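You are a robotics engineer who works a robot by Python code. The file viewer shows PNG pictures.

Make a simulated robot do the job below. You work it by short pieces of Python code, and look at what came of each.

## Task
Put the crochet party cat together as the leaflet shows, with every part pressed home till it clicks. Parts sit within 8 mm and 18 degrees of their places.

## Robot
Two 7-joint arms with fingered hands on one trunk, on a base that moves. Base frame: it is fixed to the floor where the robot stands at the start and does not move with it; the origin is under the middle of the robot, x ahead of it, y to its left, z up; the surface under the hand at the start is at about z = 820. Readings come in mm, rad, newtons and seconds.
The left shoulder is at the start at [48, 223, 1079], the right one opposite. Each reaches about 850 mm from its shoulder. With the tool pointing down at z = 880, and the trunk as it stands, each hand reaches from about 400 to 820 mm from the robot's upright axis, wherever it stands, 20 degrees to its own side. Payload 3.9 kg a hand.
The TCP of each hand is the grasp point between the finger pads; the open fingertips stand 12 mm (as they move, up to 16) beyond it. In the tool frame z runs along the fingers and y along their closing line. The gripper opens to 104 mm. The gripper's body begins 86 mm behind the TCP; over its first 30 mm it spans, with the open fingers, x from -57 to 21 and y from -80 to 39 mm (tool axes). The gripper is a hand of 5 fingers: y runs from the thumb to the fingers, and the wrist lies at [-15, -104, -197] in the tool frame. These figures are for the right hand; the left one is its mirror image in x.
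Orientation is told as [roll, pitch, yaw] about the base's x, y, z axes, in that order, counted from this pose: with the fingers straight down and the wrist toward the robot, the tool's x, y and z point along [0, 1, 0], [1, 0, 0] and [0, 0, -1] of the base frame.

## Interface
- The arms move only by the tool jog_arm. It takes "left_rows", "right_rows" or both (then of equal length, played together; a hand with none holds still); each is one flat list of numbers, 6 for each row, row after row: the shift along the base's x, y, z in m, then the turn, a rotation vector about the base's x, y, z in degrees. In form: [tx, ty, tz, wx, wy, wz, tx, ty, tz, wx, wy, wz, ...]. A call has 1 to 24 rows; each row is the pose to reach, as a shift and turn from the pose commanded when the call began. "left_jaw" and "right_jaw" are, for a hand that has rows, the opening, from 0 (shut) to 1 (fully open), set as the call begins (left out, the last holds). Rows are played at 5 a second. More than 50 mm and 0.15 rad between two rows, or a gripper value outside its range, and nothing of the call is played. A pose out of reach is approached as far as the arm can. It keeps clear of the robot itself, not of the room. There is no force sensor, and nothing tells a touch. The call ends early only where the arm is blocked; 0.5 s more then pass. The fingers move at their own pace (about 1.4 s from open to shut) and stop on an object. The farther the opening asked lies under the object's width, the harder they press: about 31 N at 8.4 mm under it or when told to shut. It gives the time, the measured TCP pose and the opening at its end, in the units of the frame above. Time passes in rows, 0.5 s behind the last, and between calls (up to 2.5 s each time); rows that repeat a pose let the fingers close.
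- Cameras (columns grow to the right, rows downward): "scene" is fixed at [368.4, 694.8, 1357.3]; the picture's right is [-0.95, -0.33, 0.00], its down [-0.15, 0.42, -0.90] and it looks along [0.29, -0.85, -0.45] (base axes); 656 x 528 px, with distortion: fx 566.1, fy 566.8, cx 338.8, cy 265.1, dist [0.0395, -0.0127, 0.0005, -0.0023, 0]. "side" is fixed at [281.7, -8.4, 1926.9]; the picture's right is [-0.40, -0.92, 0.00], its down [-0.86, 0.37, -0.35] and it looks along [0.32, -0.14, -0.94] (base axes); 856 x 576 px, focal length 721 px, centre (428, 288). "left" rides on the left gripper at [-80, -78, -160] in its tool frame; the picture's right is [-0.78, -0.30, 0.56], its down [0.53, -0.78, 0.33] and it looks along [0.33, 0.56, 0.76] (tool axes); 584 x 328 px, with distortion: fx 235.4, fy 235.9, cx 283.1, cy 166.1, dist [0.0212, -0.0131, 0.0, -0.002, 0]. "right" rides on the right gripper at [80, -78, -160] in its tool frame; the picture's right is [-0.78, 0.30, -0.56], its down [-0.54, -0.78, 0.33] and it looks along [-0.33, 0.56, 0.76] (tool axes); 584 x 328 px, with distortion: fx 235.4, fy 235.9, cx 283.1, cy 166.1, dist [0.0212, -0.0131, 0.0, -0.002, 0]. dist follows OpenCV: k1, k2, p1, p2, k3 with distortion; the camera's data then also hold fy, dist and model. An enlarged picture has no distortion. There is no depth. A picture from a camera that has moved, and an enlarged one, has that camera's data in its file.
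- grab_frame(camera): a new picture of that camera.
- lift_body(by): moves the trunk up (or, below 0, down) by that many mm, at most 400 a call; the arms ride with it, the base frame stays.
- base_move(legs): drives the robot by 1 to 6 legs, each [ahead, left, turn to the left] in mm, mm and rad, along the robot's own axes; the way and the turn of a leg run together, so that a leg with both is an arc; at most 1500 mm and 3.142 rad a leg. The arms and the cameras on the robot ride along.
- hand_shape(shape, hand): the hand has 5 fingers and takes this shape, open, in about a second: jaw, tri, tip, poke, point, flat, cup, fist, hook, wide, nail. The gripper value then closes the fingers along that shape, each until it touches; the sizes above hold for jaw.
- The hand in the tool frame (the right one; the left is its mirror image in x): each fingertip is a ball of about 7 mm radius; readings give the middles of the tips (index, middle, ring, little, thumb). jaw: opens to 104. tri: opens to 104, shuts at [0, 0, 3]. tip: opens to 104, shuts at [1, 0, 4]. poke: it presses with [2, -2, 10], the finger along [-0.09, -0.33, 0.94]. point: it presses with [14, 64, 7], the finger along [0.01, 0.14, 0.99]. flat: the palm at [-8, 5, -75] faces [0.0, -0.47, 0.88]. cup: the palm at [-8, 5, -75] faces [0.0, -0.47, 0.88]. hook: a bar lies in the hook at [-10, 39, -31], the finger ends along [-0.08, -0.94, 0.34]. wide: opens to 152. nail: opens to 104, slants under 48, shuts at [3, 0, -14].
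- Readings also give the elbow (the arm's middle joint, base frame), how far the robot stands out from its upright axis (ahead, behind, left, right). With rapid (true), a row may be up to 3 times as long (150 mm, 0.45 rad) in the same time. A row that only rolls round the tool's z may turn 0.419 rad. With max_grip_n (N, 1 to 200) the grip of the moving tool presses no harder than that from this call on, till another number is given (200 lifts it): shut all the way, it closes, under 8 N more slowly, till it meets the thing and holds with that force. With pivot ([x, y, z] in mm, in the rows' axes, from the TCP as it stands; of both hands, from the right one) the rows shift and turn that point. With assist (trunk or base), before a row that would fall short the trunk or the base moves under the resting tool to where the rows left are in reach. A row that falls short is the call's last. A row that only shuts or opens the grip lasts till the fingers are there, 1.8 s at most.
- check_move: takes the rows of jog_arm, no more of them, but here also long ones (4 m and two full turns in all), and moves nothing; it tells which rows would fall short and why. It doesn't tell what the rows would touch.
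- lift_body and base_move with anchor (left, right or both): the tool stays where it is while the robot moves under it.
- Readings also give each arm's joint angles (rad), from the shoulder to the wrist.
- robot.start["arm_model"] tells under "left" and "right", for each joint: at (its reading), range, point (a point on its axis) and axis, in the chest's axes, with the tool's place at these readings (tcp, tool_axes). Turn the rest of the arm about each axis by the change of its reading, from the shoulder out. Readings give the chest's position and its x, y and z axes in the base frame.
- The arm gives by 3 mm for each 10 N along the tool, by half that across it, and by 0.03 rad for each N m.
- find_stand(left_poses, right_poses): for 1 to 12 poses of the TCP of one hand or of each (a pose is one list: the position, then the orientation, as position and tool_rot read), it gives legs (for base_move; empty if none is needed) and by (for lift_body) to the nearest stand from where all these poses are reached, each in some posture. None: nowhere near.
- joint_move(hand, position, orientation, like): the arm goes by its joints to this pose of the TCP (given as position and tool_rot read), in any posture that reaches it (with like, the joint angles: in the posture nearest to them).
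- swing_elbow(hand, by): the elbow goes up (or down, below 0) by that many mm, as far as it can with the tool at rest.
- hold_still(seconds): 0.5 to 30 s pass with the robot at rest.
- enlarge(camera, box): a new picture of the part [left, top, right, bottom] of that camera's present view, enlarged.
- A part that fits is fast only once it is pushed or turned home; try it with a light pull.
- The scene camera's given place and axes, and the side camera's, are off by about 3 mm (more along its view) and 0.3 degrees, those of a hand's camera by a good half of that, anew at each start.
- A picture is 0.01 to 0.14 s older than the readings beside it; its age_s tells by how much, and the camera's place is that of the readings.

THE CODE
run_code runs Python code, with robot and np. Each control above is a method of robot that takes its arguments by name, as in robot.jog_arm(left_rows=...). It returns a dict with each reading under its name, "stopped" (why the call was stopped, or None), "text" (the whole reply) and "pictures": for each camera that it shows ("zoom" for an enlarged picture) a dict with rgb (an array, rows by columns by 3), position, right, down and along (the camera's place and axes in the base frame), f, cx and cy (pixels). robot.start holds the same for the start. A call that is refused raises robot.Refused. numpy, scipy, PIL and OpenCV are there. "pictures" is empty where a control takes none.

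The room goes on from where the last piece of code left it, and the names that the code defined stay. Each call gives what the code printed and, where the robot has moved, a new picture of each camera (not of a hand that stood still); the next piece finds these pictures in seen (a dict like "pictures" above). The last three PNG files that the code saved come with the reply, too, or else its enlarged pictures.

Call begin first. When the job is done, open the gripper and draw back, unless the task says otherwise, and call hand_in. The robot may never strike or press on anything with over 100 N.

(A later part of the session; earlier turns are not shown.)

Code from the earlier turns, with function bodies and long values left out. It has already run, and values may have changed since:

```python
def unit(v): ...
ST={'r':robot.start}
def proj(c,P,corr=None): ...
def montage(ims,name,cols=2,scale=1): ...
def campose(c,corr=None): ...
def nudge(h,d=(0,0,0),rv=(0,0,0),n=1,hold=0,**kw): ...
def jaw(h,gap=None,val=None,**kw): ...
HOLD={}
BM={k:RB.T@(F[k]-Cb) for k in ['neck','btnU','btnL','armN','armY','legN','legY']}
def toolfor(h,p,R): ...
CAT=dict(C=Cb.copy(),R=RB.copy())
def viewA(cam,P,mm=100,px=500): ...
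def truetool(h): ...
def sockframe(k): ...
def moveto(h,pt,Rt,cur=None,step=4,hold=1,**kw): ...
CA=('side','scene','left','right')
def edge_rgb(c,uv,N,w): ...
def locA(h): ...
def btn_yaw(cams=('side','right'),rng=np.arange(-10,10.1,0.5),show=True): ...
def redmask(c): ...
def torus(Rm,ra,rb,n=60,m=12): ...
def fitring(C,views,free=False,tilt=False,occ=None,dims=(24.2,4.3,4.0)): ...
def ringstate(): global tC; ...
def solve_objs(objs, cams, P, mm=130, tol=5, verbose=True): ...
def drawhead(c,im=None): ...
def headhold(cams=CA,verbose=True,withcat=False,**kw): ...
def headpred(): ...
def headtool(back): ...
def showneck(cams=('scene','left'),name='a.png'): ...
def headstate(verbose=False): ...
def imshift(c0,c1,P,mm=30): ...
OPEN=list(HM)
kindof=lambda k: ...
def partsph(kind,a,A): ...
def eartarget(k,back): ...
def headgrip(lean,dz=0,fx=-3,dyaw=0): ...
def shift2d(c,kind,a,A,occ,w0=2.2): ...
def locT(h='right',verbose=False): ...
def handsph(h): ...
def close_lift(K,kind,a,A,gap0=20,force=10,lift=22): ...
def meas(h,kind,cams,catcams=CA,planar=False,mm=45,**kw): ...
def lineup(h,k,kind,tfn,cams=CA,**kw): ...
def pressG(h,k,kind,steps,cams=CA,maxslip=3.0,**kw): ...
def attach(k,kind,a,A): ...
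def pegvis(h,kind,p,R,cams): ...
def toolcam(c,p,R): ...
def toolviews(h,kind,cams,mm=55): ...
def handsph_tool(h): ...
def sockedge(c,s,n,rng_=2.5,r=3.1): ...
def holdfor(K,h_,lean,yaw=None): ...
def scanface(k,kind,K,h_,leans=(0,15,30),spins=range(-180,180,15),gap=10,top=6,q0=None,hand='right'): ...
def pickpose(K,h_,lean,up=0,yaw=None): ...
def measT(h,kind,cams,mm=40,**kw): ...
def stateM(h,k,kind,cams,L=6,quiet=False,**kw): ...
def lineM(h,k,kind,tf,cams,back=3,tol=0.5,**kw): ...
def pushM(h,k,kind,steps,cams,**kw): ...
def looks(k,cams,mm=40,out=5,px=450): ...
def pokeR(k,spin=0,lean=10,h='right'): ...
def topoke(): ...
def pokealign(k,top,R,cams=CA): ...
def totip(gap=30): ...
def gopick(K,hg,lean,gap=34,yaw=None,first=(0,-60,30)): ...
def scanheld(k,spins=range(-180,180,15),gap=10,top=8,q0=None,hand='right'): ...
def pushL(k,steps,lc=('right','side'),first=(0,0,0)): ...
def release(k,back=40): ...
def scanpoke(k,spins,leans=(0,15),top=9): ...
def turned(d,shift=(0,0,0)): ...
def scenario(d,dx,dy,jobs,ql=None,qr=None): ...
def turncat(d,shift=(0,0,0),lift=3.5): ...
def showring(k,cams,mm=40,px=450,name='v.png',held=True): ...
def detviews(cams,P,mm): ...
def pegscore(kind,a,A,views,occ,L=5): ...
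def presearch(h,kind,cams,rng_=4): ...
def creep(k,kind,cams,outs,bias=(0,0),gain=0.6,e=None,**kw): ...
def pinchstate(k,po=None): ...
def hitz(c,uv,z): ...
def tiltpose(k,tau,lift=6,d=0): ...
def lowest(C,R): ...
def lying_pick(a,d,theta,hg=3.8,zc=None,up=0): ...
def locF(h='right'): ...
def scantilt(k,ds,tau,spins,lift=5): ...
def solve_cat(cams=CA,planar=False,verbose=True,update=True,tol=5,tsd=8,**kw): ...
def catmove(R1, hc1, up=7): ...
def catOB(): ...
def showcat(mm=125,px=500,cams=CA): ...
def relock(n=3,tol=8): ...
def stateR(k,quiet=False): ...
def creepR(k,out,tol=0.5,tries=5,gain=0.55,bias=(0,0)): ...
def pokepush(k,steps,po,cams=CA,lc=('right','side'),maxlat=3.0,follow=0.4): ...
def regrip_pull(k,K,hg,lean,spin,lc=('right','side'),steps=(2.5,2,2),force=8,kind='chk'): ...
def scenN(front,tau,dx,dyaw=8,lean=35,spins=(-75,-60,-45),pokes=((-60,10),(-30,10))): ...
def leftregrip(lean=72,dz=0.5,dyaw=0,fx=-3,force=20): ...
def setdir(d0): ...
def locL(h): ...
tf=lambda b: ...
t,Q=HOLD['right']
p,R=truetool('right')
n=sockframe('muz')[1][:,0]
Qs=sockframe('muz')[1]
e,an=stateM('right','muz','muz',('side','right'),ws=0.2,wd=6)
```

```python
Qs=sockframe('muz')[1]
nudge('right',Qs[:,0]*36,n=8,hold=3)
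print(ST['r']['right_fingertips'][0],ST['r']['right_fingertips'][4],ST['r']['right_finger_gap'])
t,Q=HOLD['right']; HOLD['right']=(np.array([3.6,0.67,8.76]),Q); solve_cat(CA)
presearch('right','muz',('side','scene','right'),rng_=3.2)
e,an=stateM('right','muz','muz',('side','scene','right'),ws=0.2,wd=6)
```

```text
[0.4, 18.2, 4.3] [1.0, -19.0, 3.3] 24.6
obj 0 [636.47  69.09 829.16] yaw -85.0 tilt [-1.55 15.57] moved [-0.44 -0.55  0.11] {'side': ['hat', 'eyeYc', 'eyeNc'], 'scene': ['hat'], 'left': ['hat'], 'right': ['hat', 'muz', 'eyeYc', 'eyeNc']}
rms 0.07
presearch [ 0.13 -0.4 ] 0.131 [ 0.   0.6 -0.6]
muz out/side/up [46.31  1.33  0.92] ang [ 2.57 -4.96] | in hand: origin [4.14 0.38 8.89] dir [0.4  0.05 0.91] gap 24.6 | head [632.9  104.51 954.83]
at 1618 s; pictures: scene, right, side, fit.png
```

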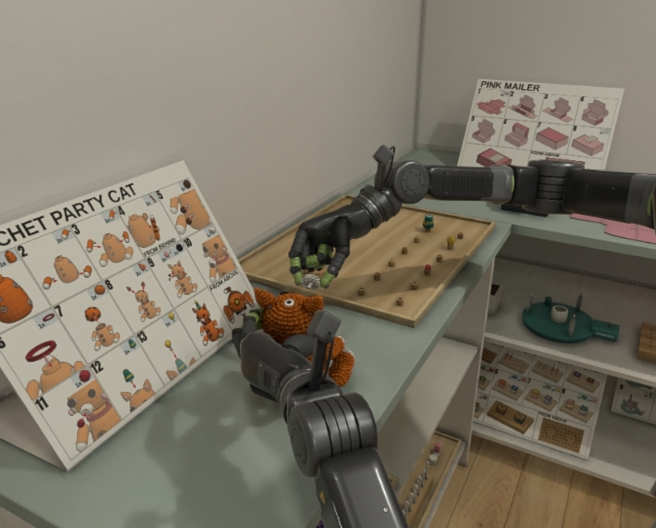

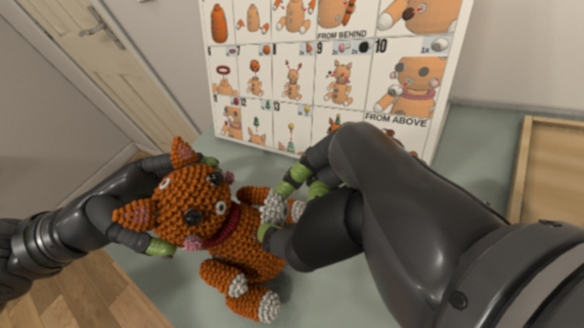

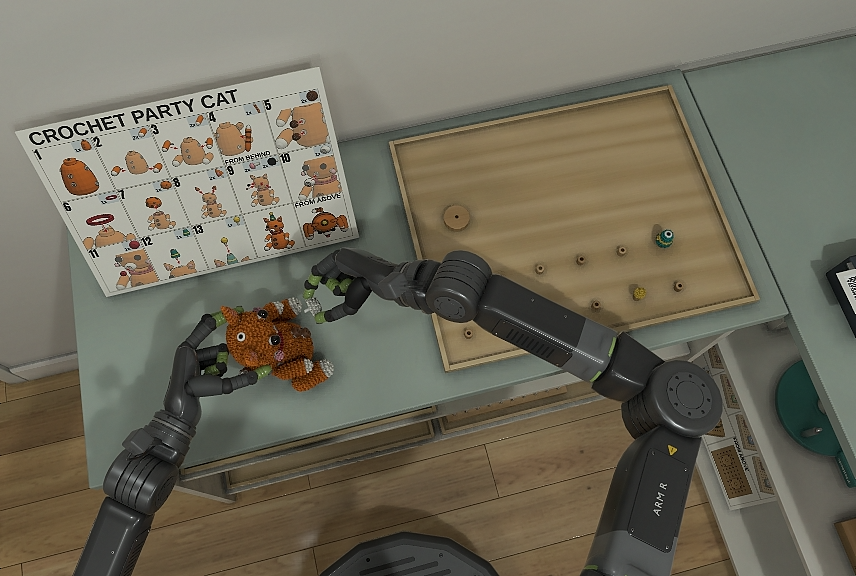

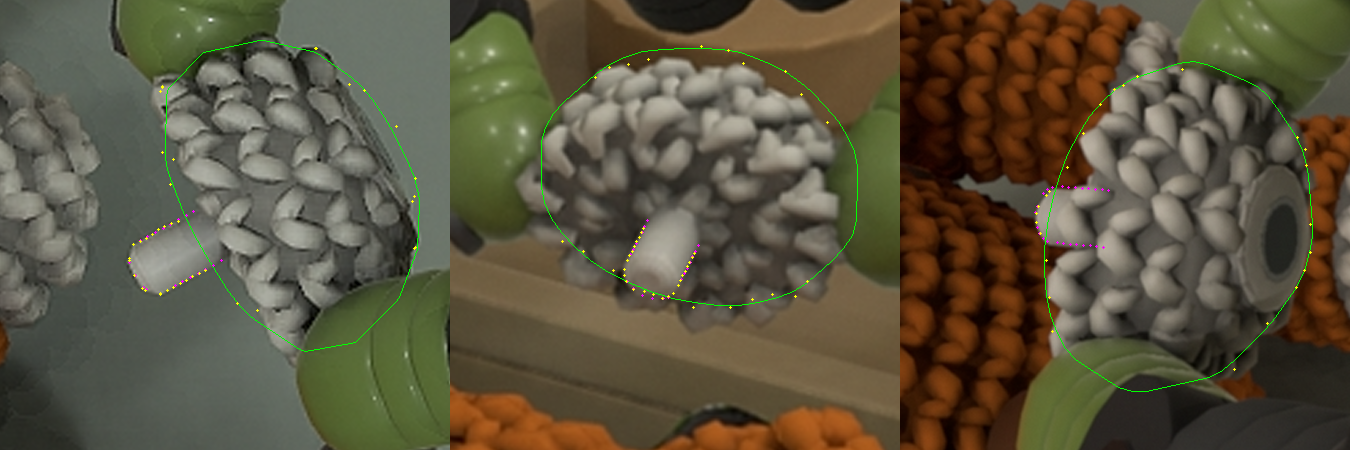

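```python
setdir([0.485,0.01,0.875])
moveto('right',*toolfor('right',*tf(10)),step=5,hold=2)
e=stateR('muz'); showring('muz',('side','right'),mm=40); print(ST['r']['right_fingertips'])
```

```text
tip [ 7.88  0.88 17.39] [0.48 0.01 0.87]
muz e [ 9.6   1.17 -1.99] ang [0.01 0.42] head [633.01 104.52 954.84] gap 24.1
[[0.4, 18.2, 4.3], [-8.7, -3.2, -58.0], [-24.7, -4.3, -65.8], [-36.8, -4.8, -70.9], [0.4, -19.2, 3.4]]
at 1621 s; pictures: scene, right, side, v.png
```

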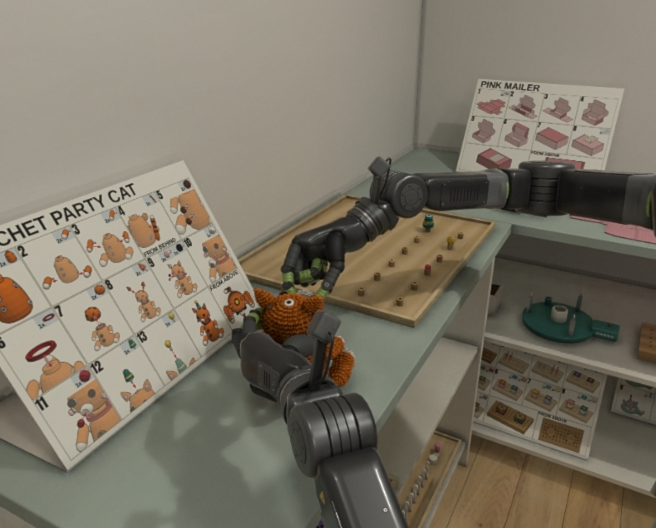

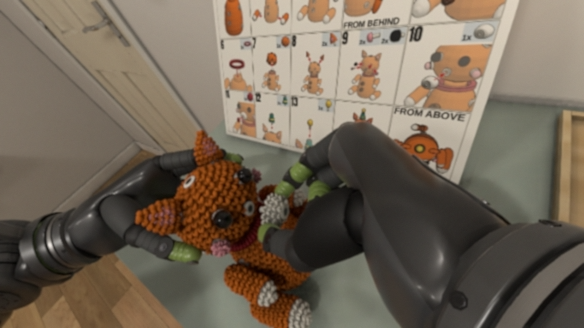

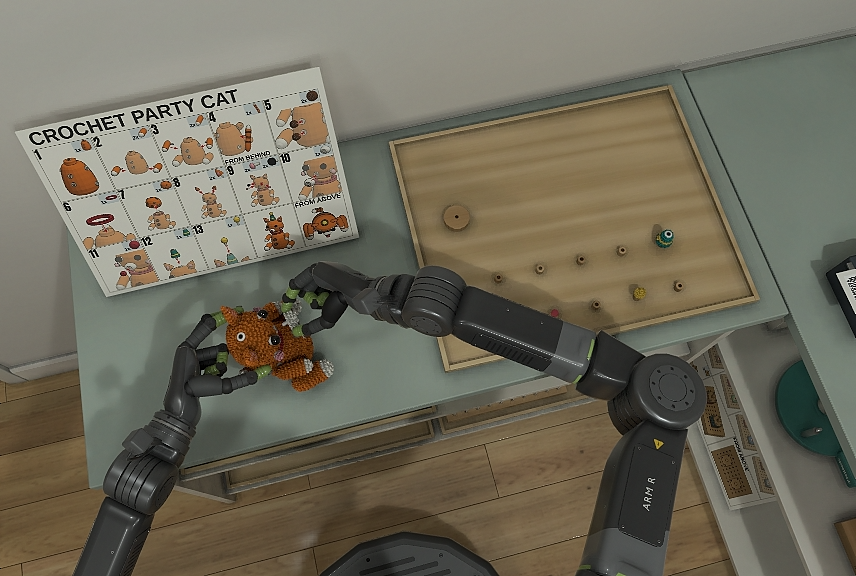

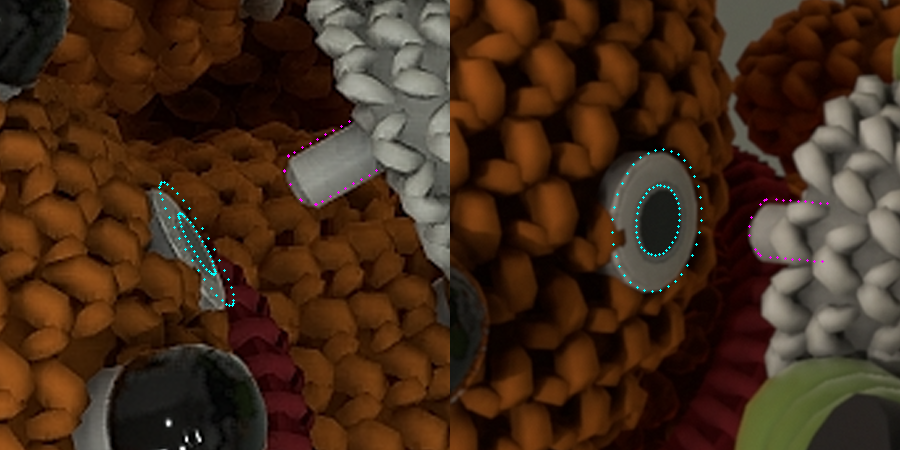

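```python
e=creepR('muz',5.5); e=creepR('muz',2.2); showring('muz',('side','right'),mm=30); print(ST['r']['right_fingertips'])
```

```text
muz e [ 9.57  1.22 -2.  ] ang [-0.02  0.41] head [633.   104.53 954.84] gap 24.1
muz e [ 6.13  0.12 -0.75] ang [0.17 0.28] head [632.95 104.57 954.85] gap 24.1
muz e [ 6.29  0.06 -0.51] ang [0.23 0.23] head [632.87 104.57 954.84] gap 24.1
muz e [ 5.69 -0.37  0.36] ang [0.4  0.16] head [632.87 104.61 954.77] gap 24.1
muz e [ 5.95 -0.32  0.12] ang [0.33 0.16] head [632.98 104.58 954.79] gap 24.1
muz e [ 5.98 -0.38  0.18] ang [0.4  0.13] head [632.99 104.6  954.78] gap 24.1
muz e [ 2.47 -0.47 -0.04] ang [0.3  0.24] head [633.01 104.57 954.84] gap 24.1
[[0.4, 18.2, 4.3], [-8.7, -3.2, -58.0], [-24.7, -4.3, -65.8], [-36.8, -4.8, -70.9], [0.4, -19.2, 3.4]]
at 1625 s; pictures: scene, right, side, v.png
```

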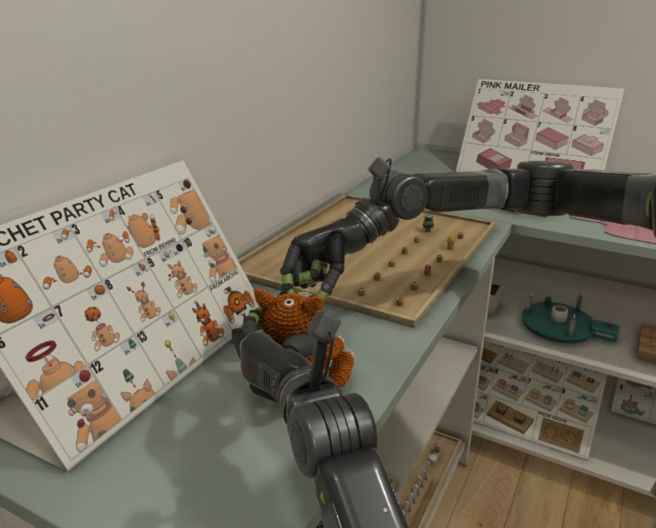

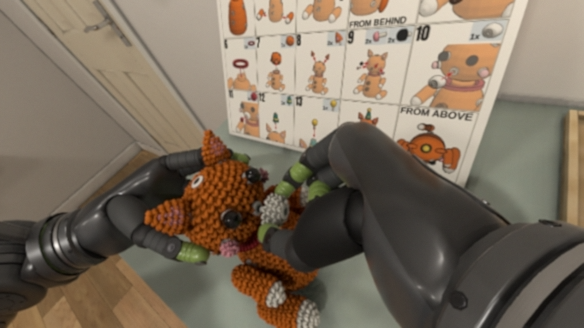

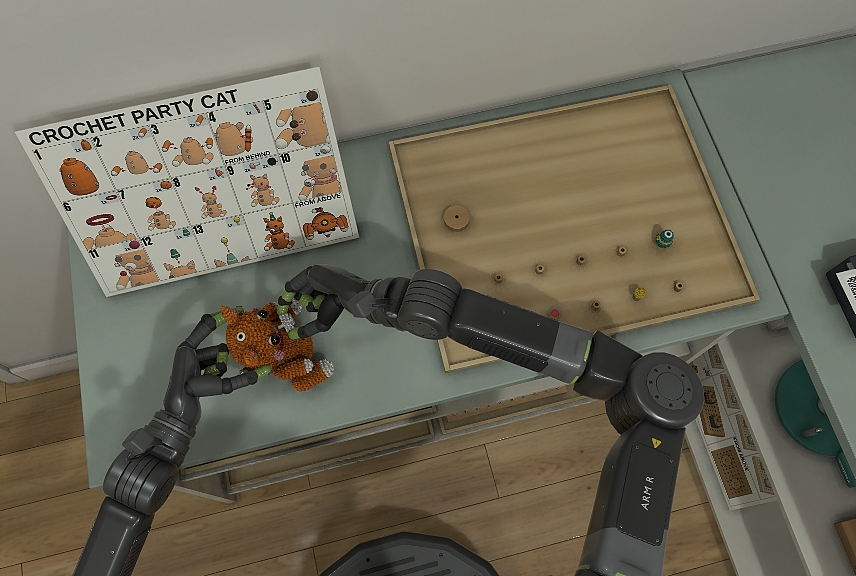

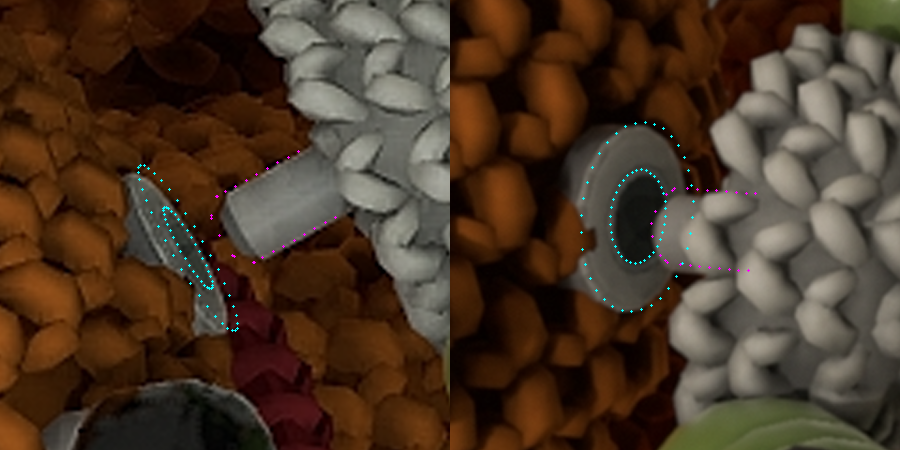

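```python
s,Qs=sockframe('muz'); rows=[];rhs=[]
for cam,d in (('side',(23.5,-9)),('right',(-1,1))):
    c=viewA(cam,s+Qs[:,0]*3,30,450); J=np.array([proj(c,s+Qs[:,i])-proj(c,s) for i in range(3)]).reshape(3,2).T; rows.append(J); rhs+=list(d); print(cam,Qs.T@unit(campose(c)[0]-s))
print(np.linalg.lstsq(np.vstack(rows),rhs,rcond=None)[:2])
```

```text
side [ 0.17 -0.35  0.92]
right [ 0.59 -0.38  0.71]
(array([ 2.1 , -1.35,  2.59]), array([4.95]))
at 1625 s; pictures: 6448_zoom.png, 6449_zoom.png
```

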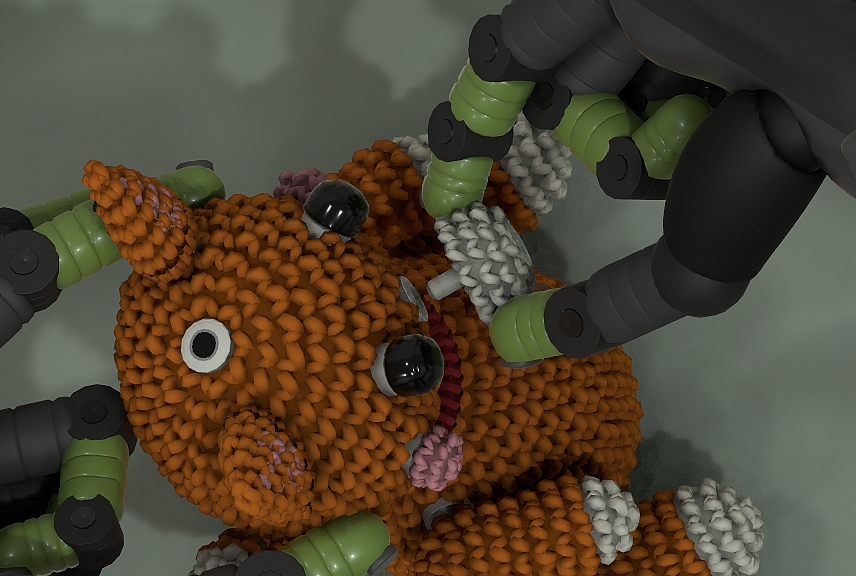

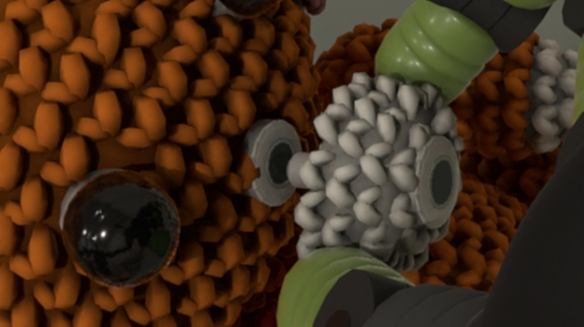

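```python
showring('muz',('side','right'),mm=20,px=700,name='v.png')
s,Qs=sockframe('muz'); montage([viewA(c,s+Qs[:,0]*3,20,700)['rgb'] for c in ('side','right')],'a.png',2)
```

```text
at 1625 s; pictures: v.png, a.png
```

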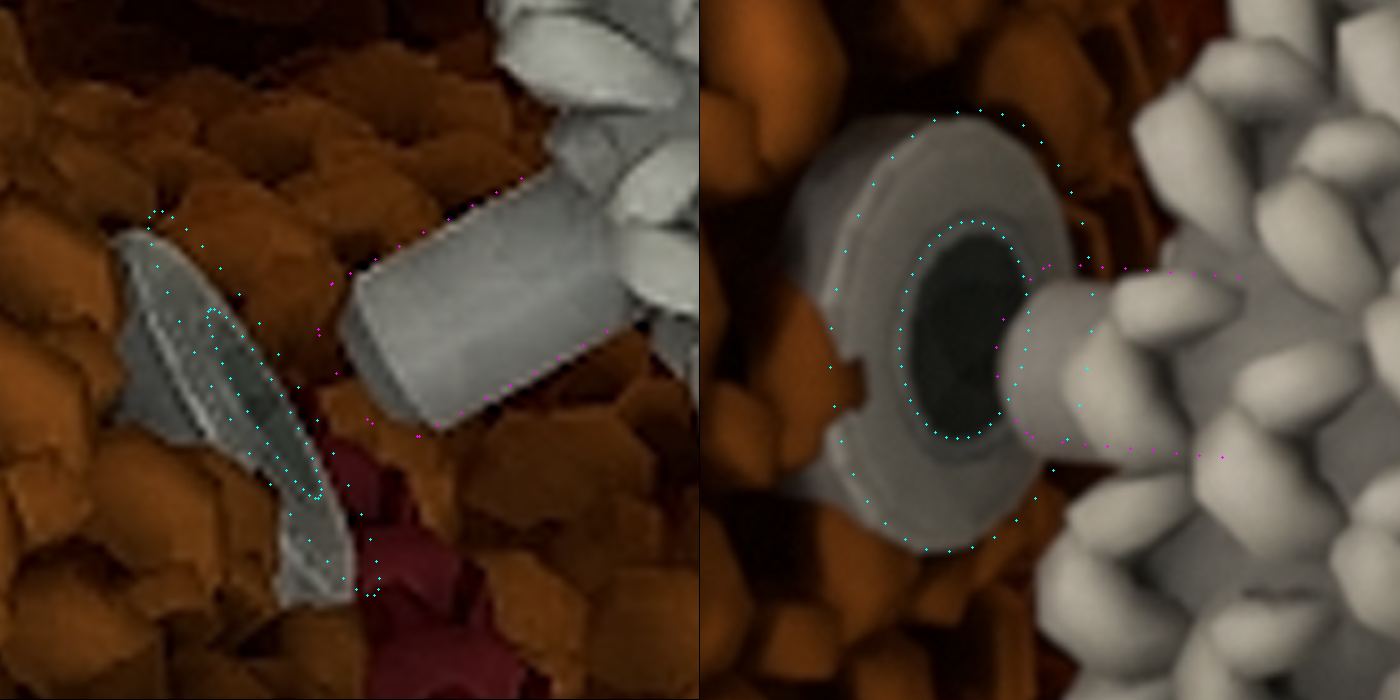

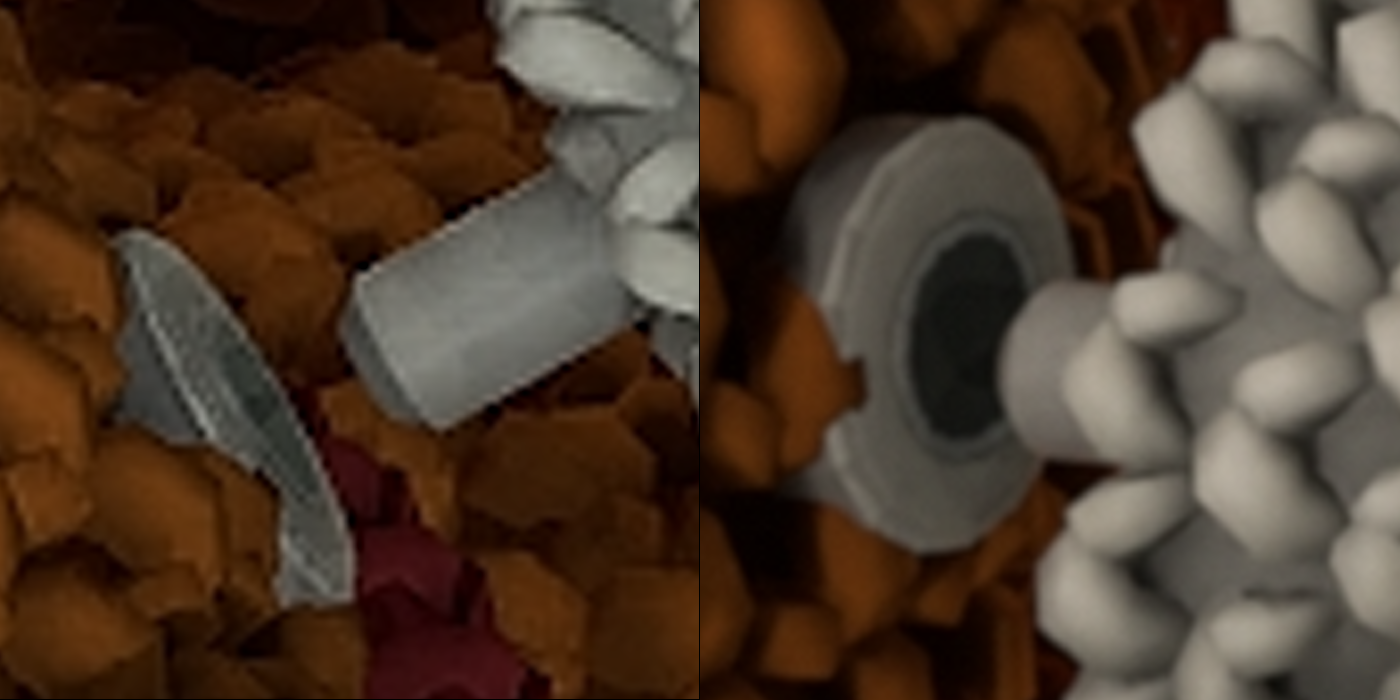

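```python
s,Qs=sockframe('muz')
# move the socket model by its share of the misfit, and the held peg by the rest
err=np.array([1.55,-1.0,1.9]); BM['muz']=BM['muz']-CAT['R'].T@Qs@err*0.55
p,R=truetool('right'); t,Q=HOLD['right']; HOLD['right']=(t+R.T@Qs@err*0.45,Q); print(BM['muz'])
OPEN0=list(OPEN); print(type(OPEN)); OPEN.remove('muz')
e=creepR('muz',2.2); showring('muz',('side','right'),mm=20,px=700)
```

```text
[ 33.08   0.55 120.44]
<class 'list'>
muz e [ 4.33 -1.69  2.09] ang [0.31 0.14] head [633.09 104.63 954.81] gap 24.1
muz e [ 1.89 -0.17  1.1 ] ang [0.22 0.22] head [633.22 104.66 954.79] gap 24.1
muz e [1.76 0.61 0.05] ang [0.45 0.05] head [633.13 104.73 954.75] gap 24.1
muz e [ 2.59 -0.53  1.08] ang [ 0.41 -0.05] head [633.12 104.67 954.73] gap 24.1
muz e [ 2.17 -0.12 -0.6 ] ang [0.4  0.15] head [633.1  104.68 954.74] gap 24.1
muz e [ 2.27 -0.12 -0.6 ] ang [0.33 0.18] head [633.13 104.67 954.76] gap 24.1
at 1628 s; pictures: scene, side, v.png
```

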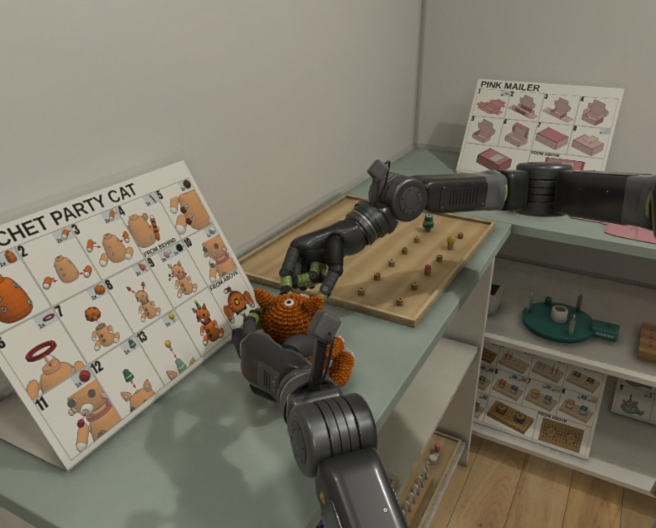

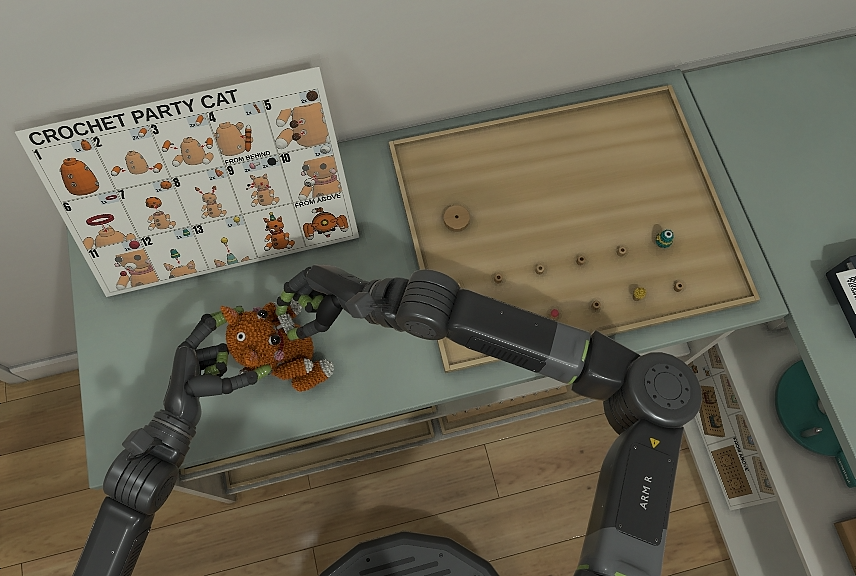

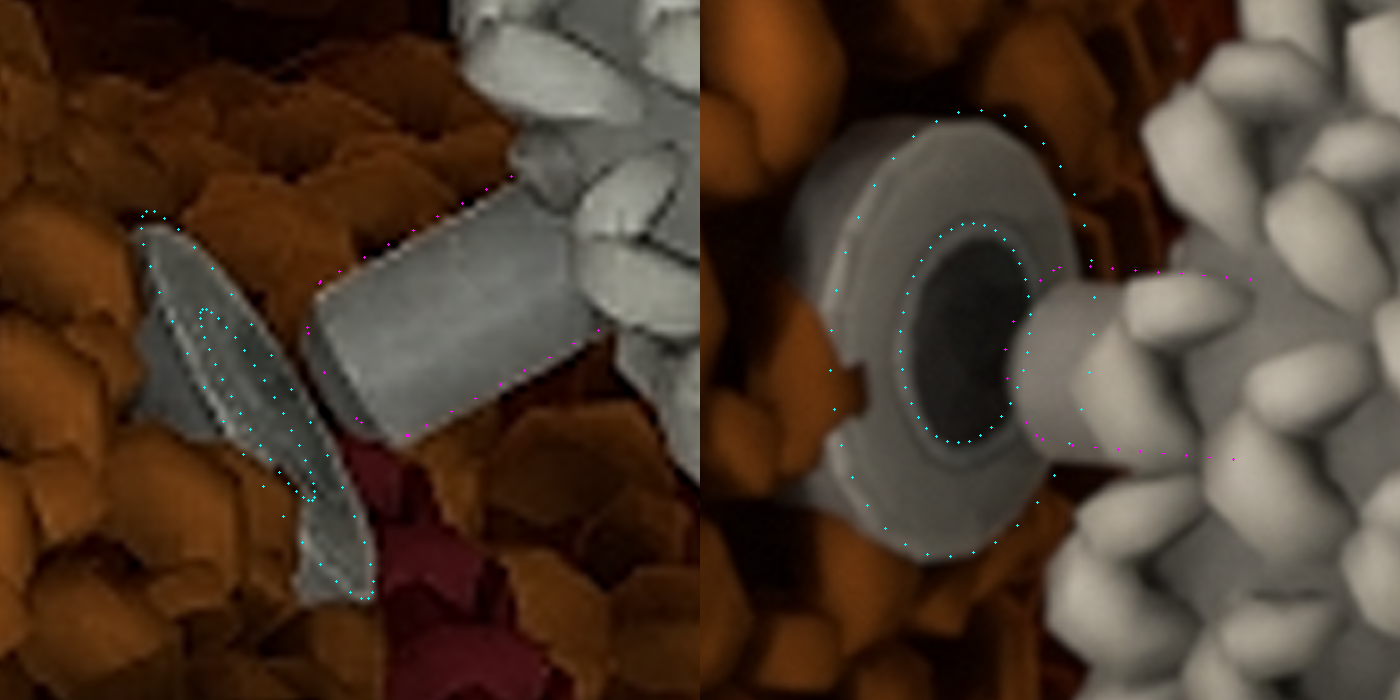

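```python
pushL('muz',(2.5,2,2,2),first=(0,0,0.5)); print(ST['r']['right_fingertips'])
```

```text
2.5 e(rigid) [1.06 0.05 0.52] head [633.13 105.24 954.74] gap 24.1
4.5 e(rigid) [-0.13 -0.62  0.56] head [632.9  105.54 954.69] gap 24.2
6.5 e(rigid) [ 0.06 -0.82  0.87] head [633.27 106.44 954.61] gap 24.2
8.5 e(rigid) [-0.78 -0.36  0.71] head [633.31 107.38 954.55] gap 24.2
[[0.4, 18.2, 4.3], [-8.7, -3.2, -58.0], [-24.7, -4.3, -65.8], [-36.8, -4.8, -70.9], [-1.5, -19.6, 3.7]]
at 1631 s; pictures: scene, right, side, v.png
```

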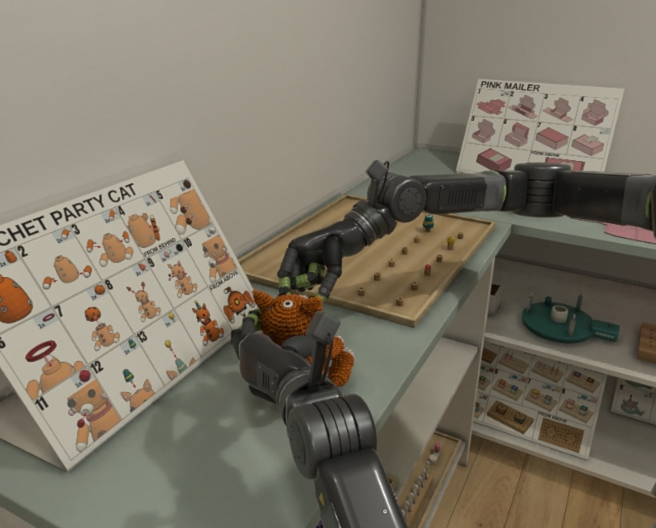

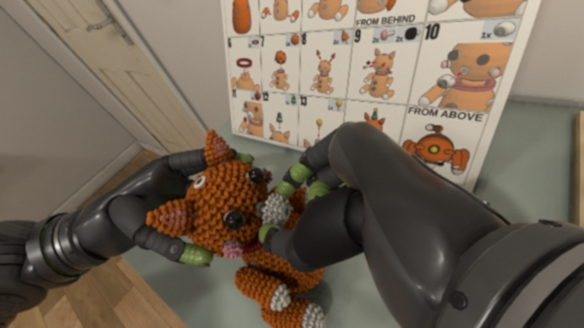

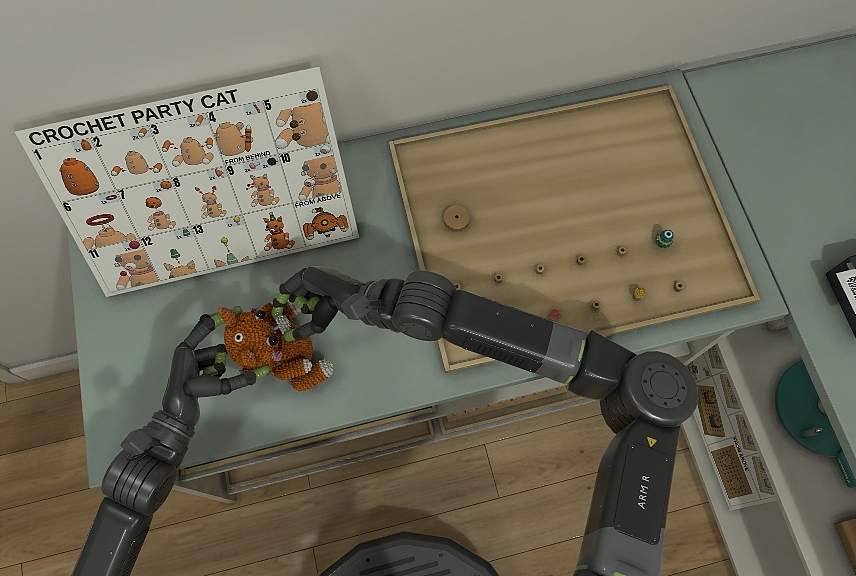

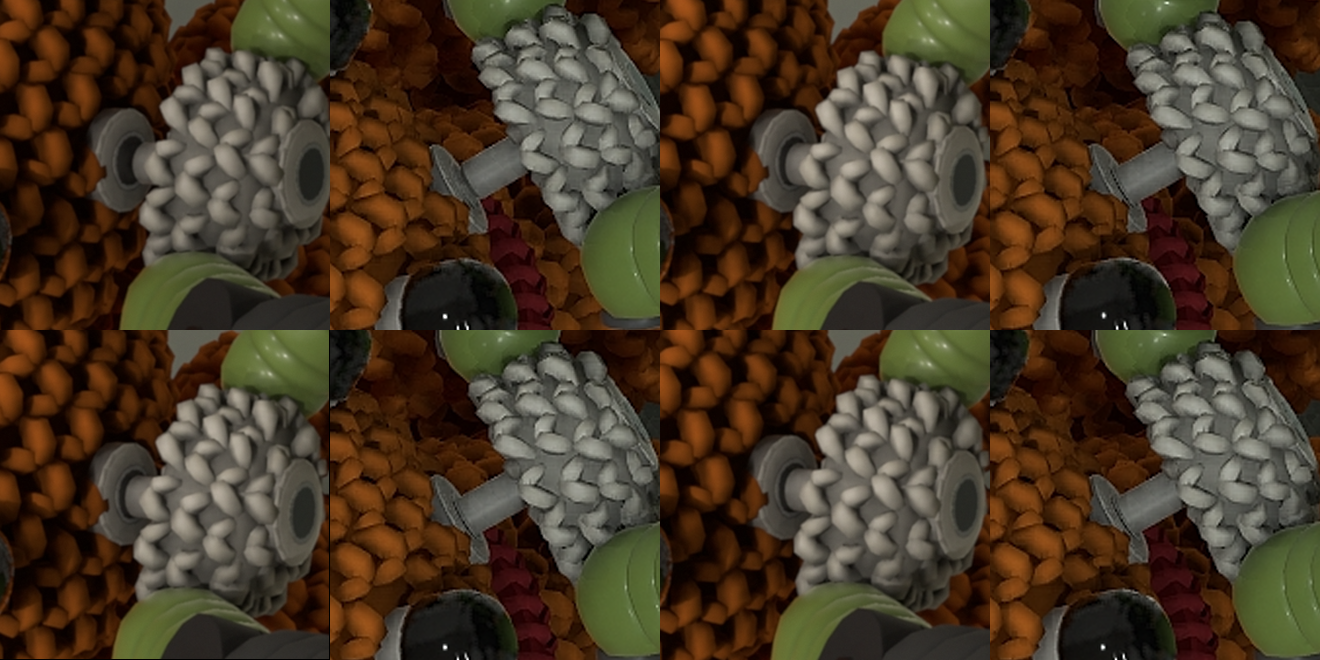

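```python
showring('muz',('side','right'),mm=20,px=700)
s,Qs=sockframe('muz'); montage([viewA(c,s+Qs[:,0]*2,18,700)['rgb'] for c in ('side','right')],'a.png',2)
```

```text
at 1631 s; pictures: v.png, a.png
```

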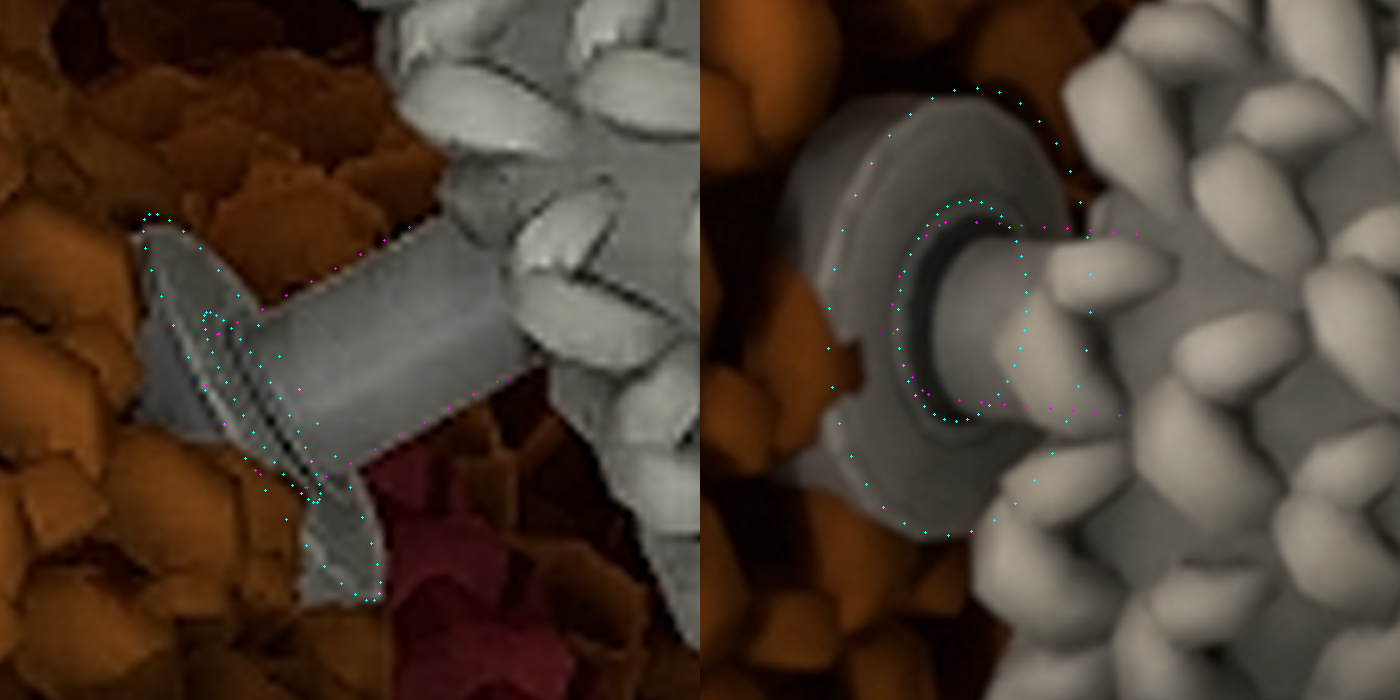

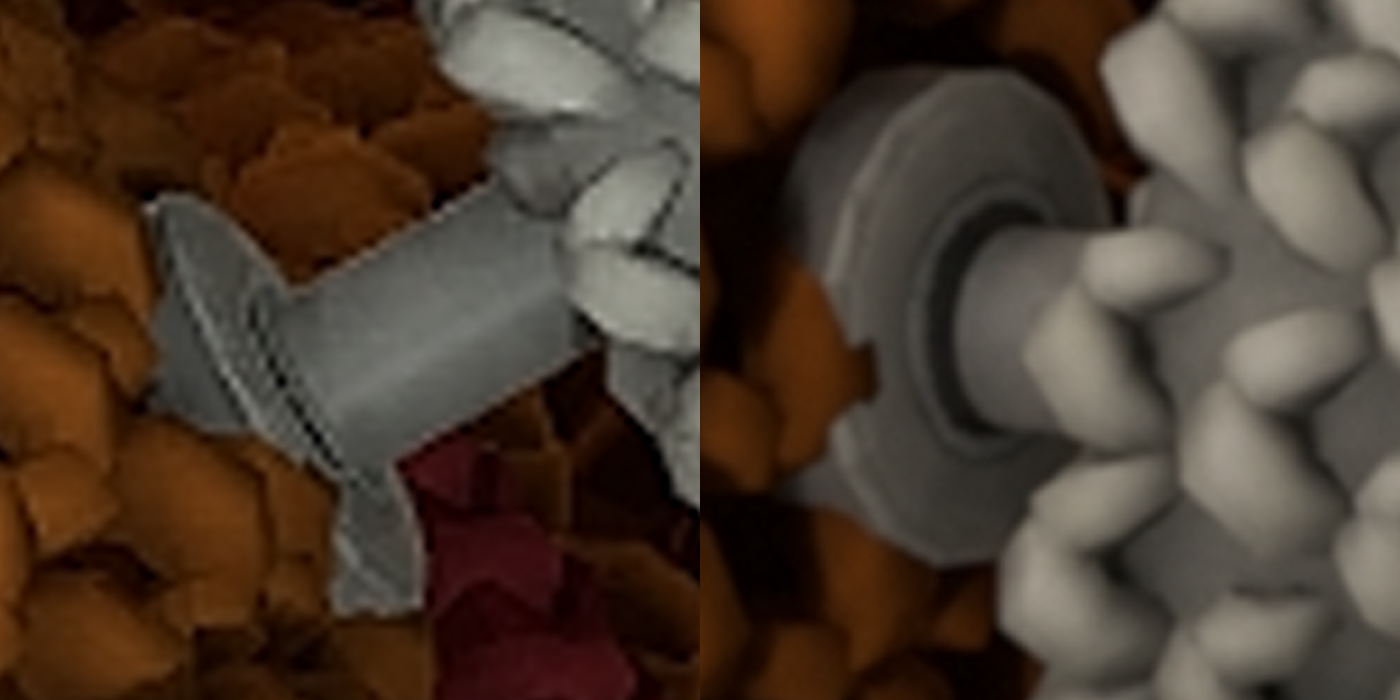

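```python
Qs=sockframe('muz')[1]
nudge('right',Qs@np.array([5.5,0,0.5]),n=4,hold=2); e=stateR('muz'); print(ST['r']['right_fingertips'])
showring('muz',('side','right'),mm=20,px=700)
```

```text
muz e [ 0.11 -0.98  1.36] ang [-0.15 -0.16] head [632.99 105.29 954.81] gap 24.1
[[0.4, 18.2, 4.3], [-8.7, -3.2, -58.0], [-24.7, -4.3, -65.8], [-36.8, -4.8, -70.9], [0.4, -18.7, 2.6]]
at 1632 s; pictures: scene, side, v.png
```

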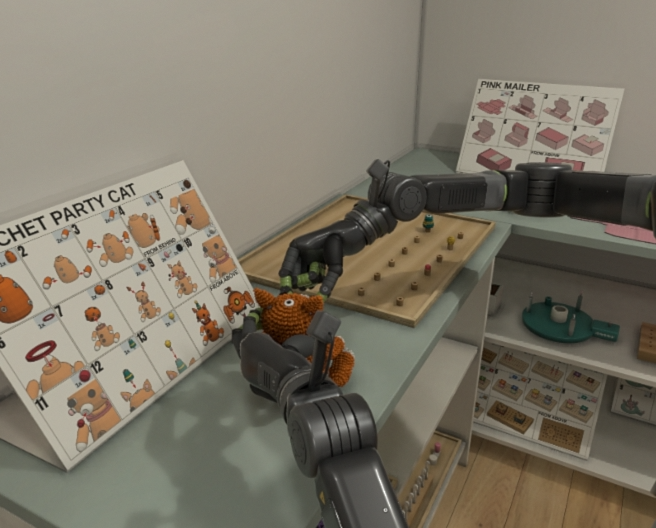

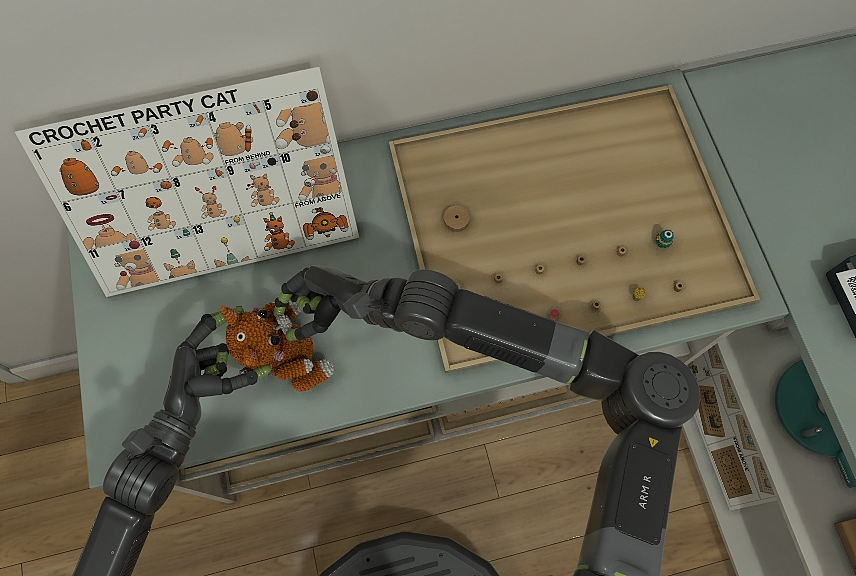

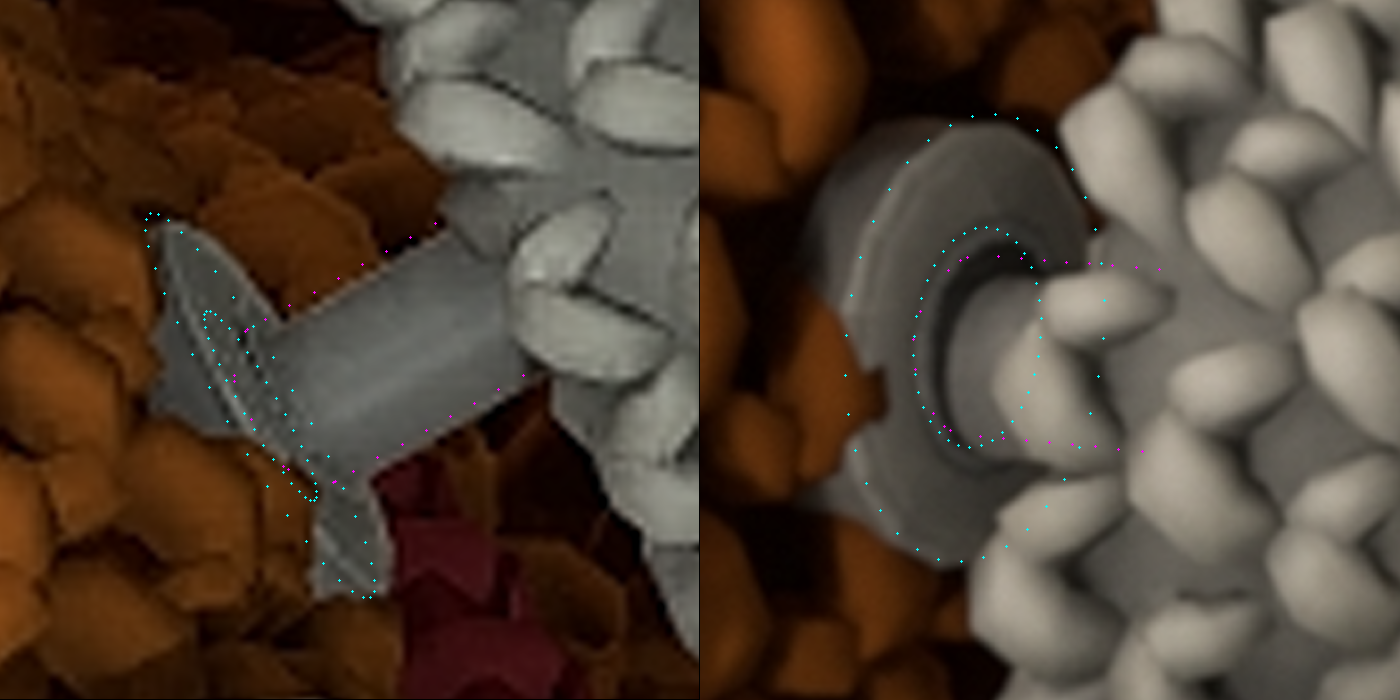

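```python
def zoomk(k,mm=18,out=2,px=450,cams=('side','right')):
    s,Qs=sockframe(k); return [viewA(c,s+Qs[:,0]*out,mm,px)['rgb'] for c in cams]
ims=[]
nudge('right',Qs@np.array([0.5,1.0,0.3]),n=2,hold=2); e=stateR('muz'); ims+=zoomk('muz')
nudge('right',Qs@np.array([-2,0,0]),n=2,hold=2); e=stateR('muz'); ims+=zoomk('muz')
montage(ims,'v.png',2)
```

```text
muz e [ 0.24 -0.28  1.31] ang [-0.28  0.24] head [633.22 104.86 954.75] gap 24.1
muz e [-0.32 -0.12  1.45] ang [-0.39  0.29] head [633.71 105.71 954.71] gap 24.1
at 1634 s; pictures: scene, side, v.png
```

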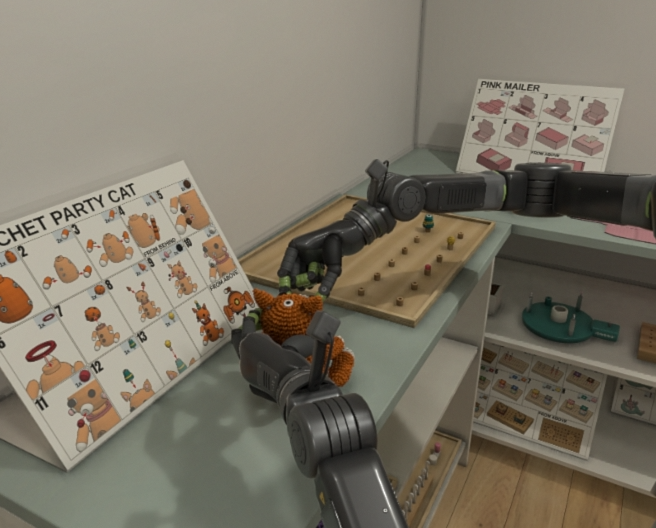

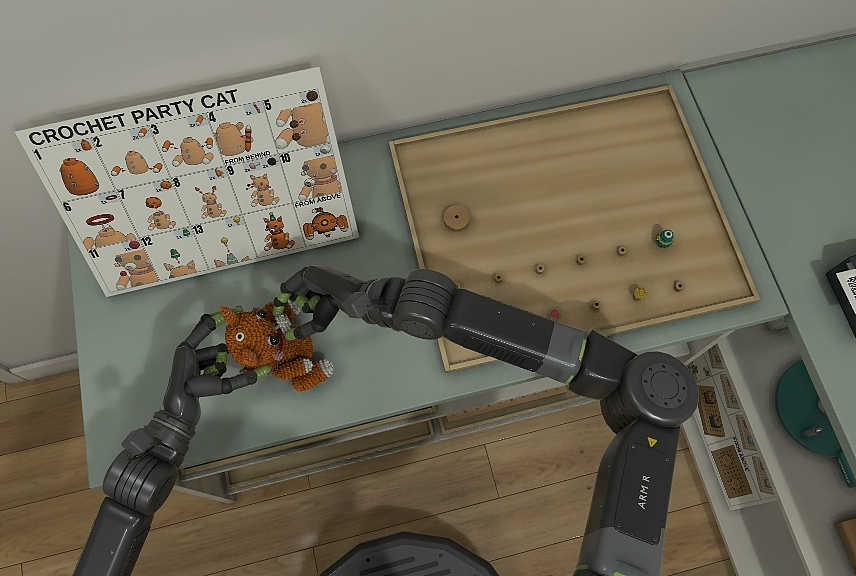

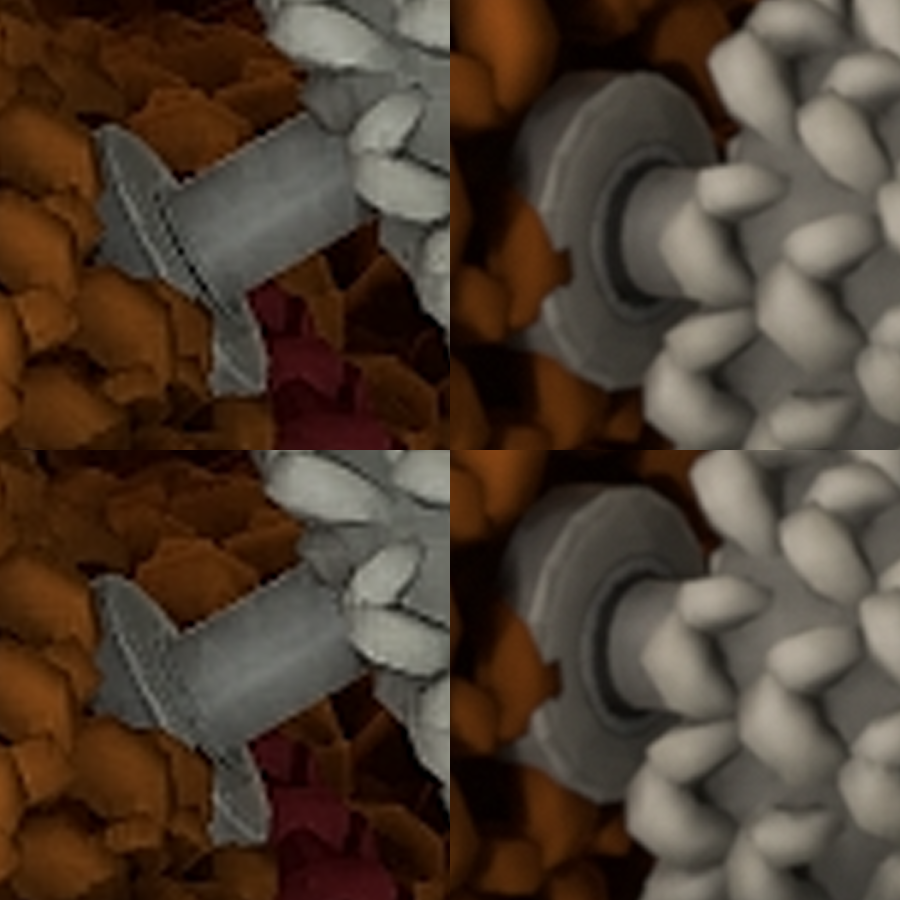

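```python
ims=[]
for d in ([0,0,0.8],[0,0,0.8]):
    nudge('right',Qs@np.array(d),n=2,hold=2); e=stateR('muz'); ims+=zoomk('muz')
    if e[0]<-1.2: break
montage(ims,'v.png',2); print(ST['r']['right_fingertips'])
```

```text
muz e [-2.25 -0.03  1.88] ang [-0.35  0.59] head [633.26 104.92 954.86] gap 24.1
[[0.4, 18.2, 4.3], [-8.7, -3.2, -58.0], [-24.7, -4.3, -65.8], [-36.8, -4.8, -70.9], [0.4, -18.7, 2.6]]
at 1635 s; pictures: scene, side, v.png
```

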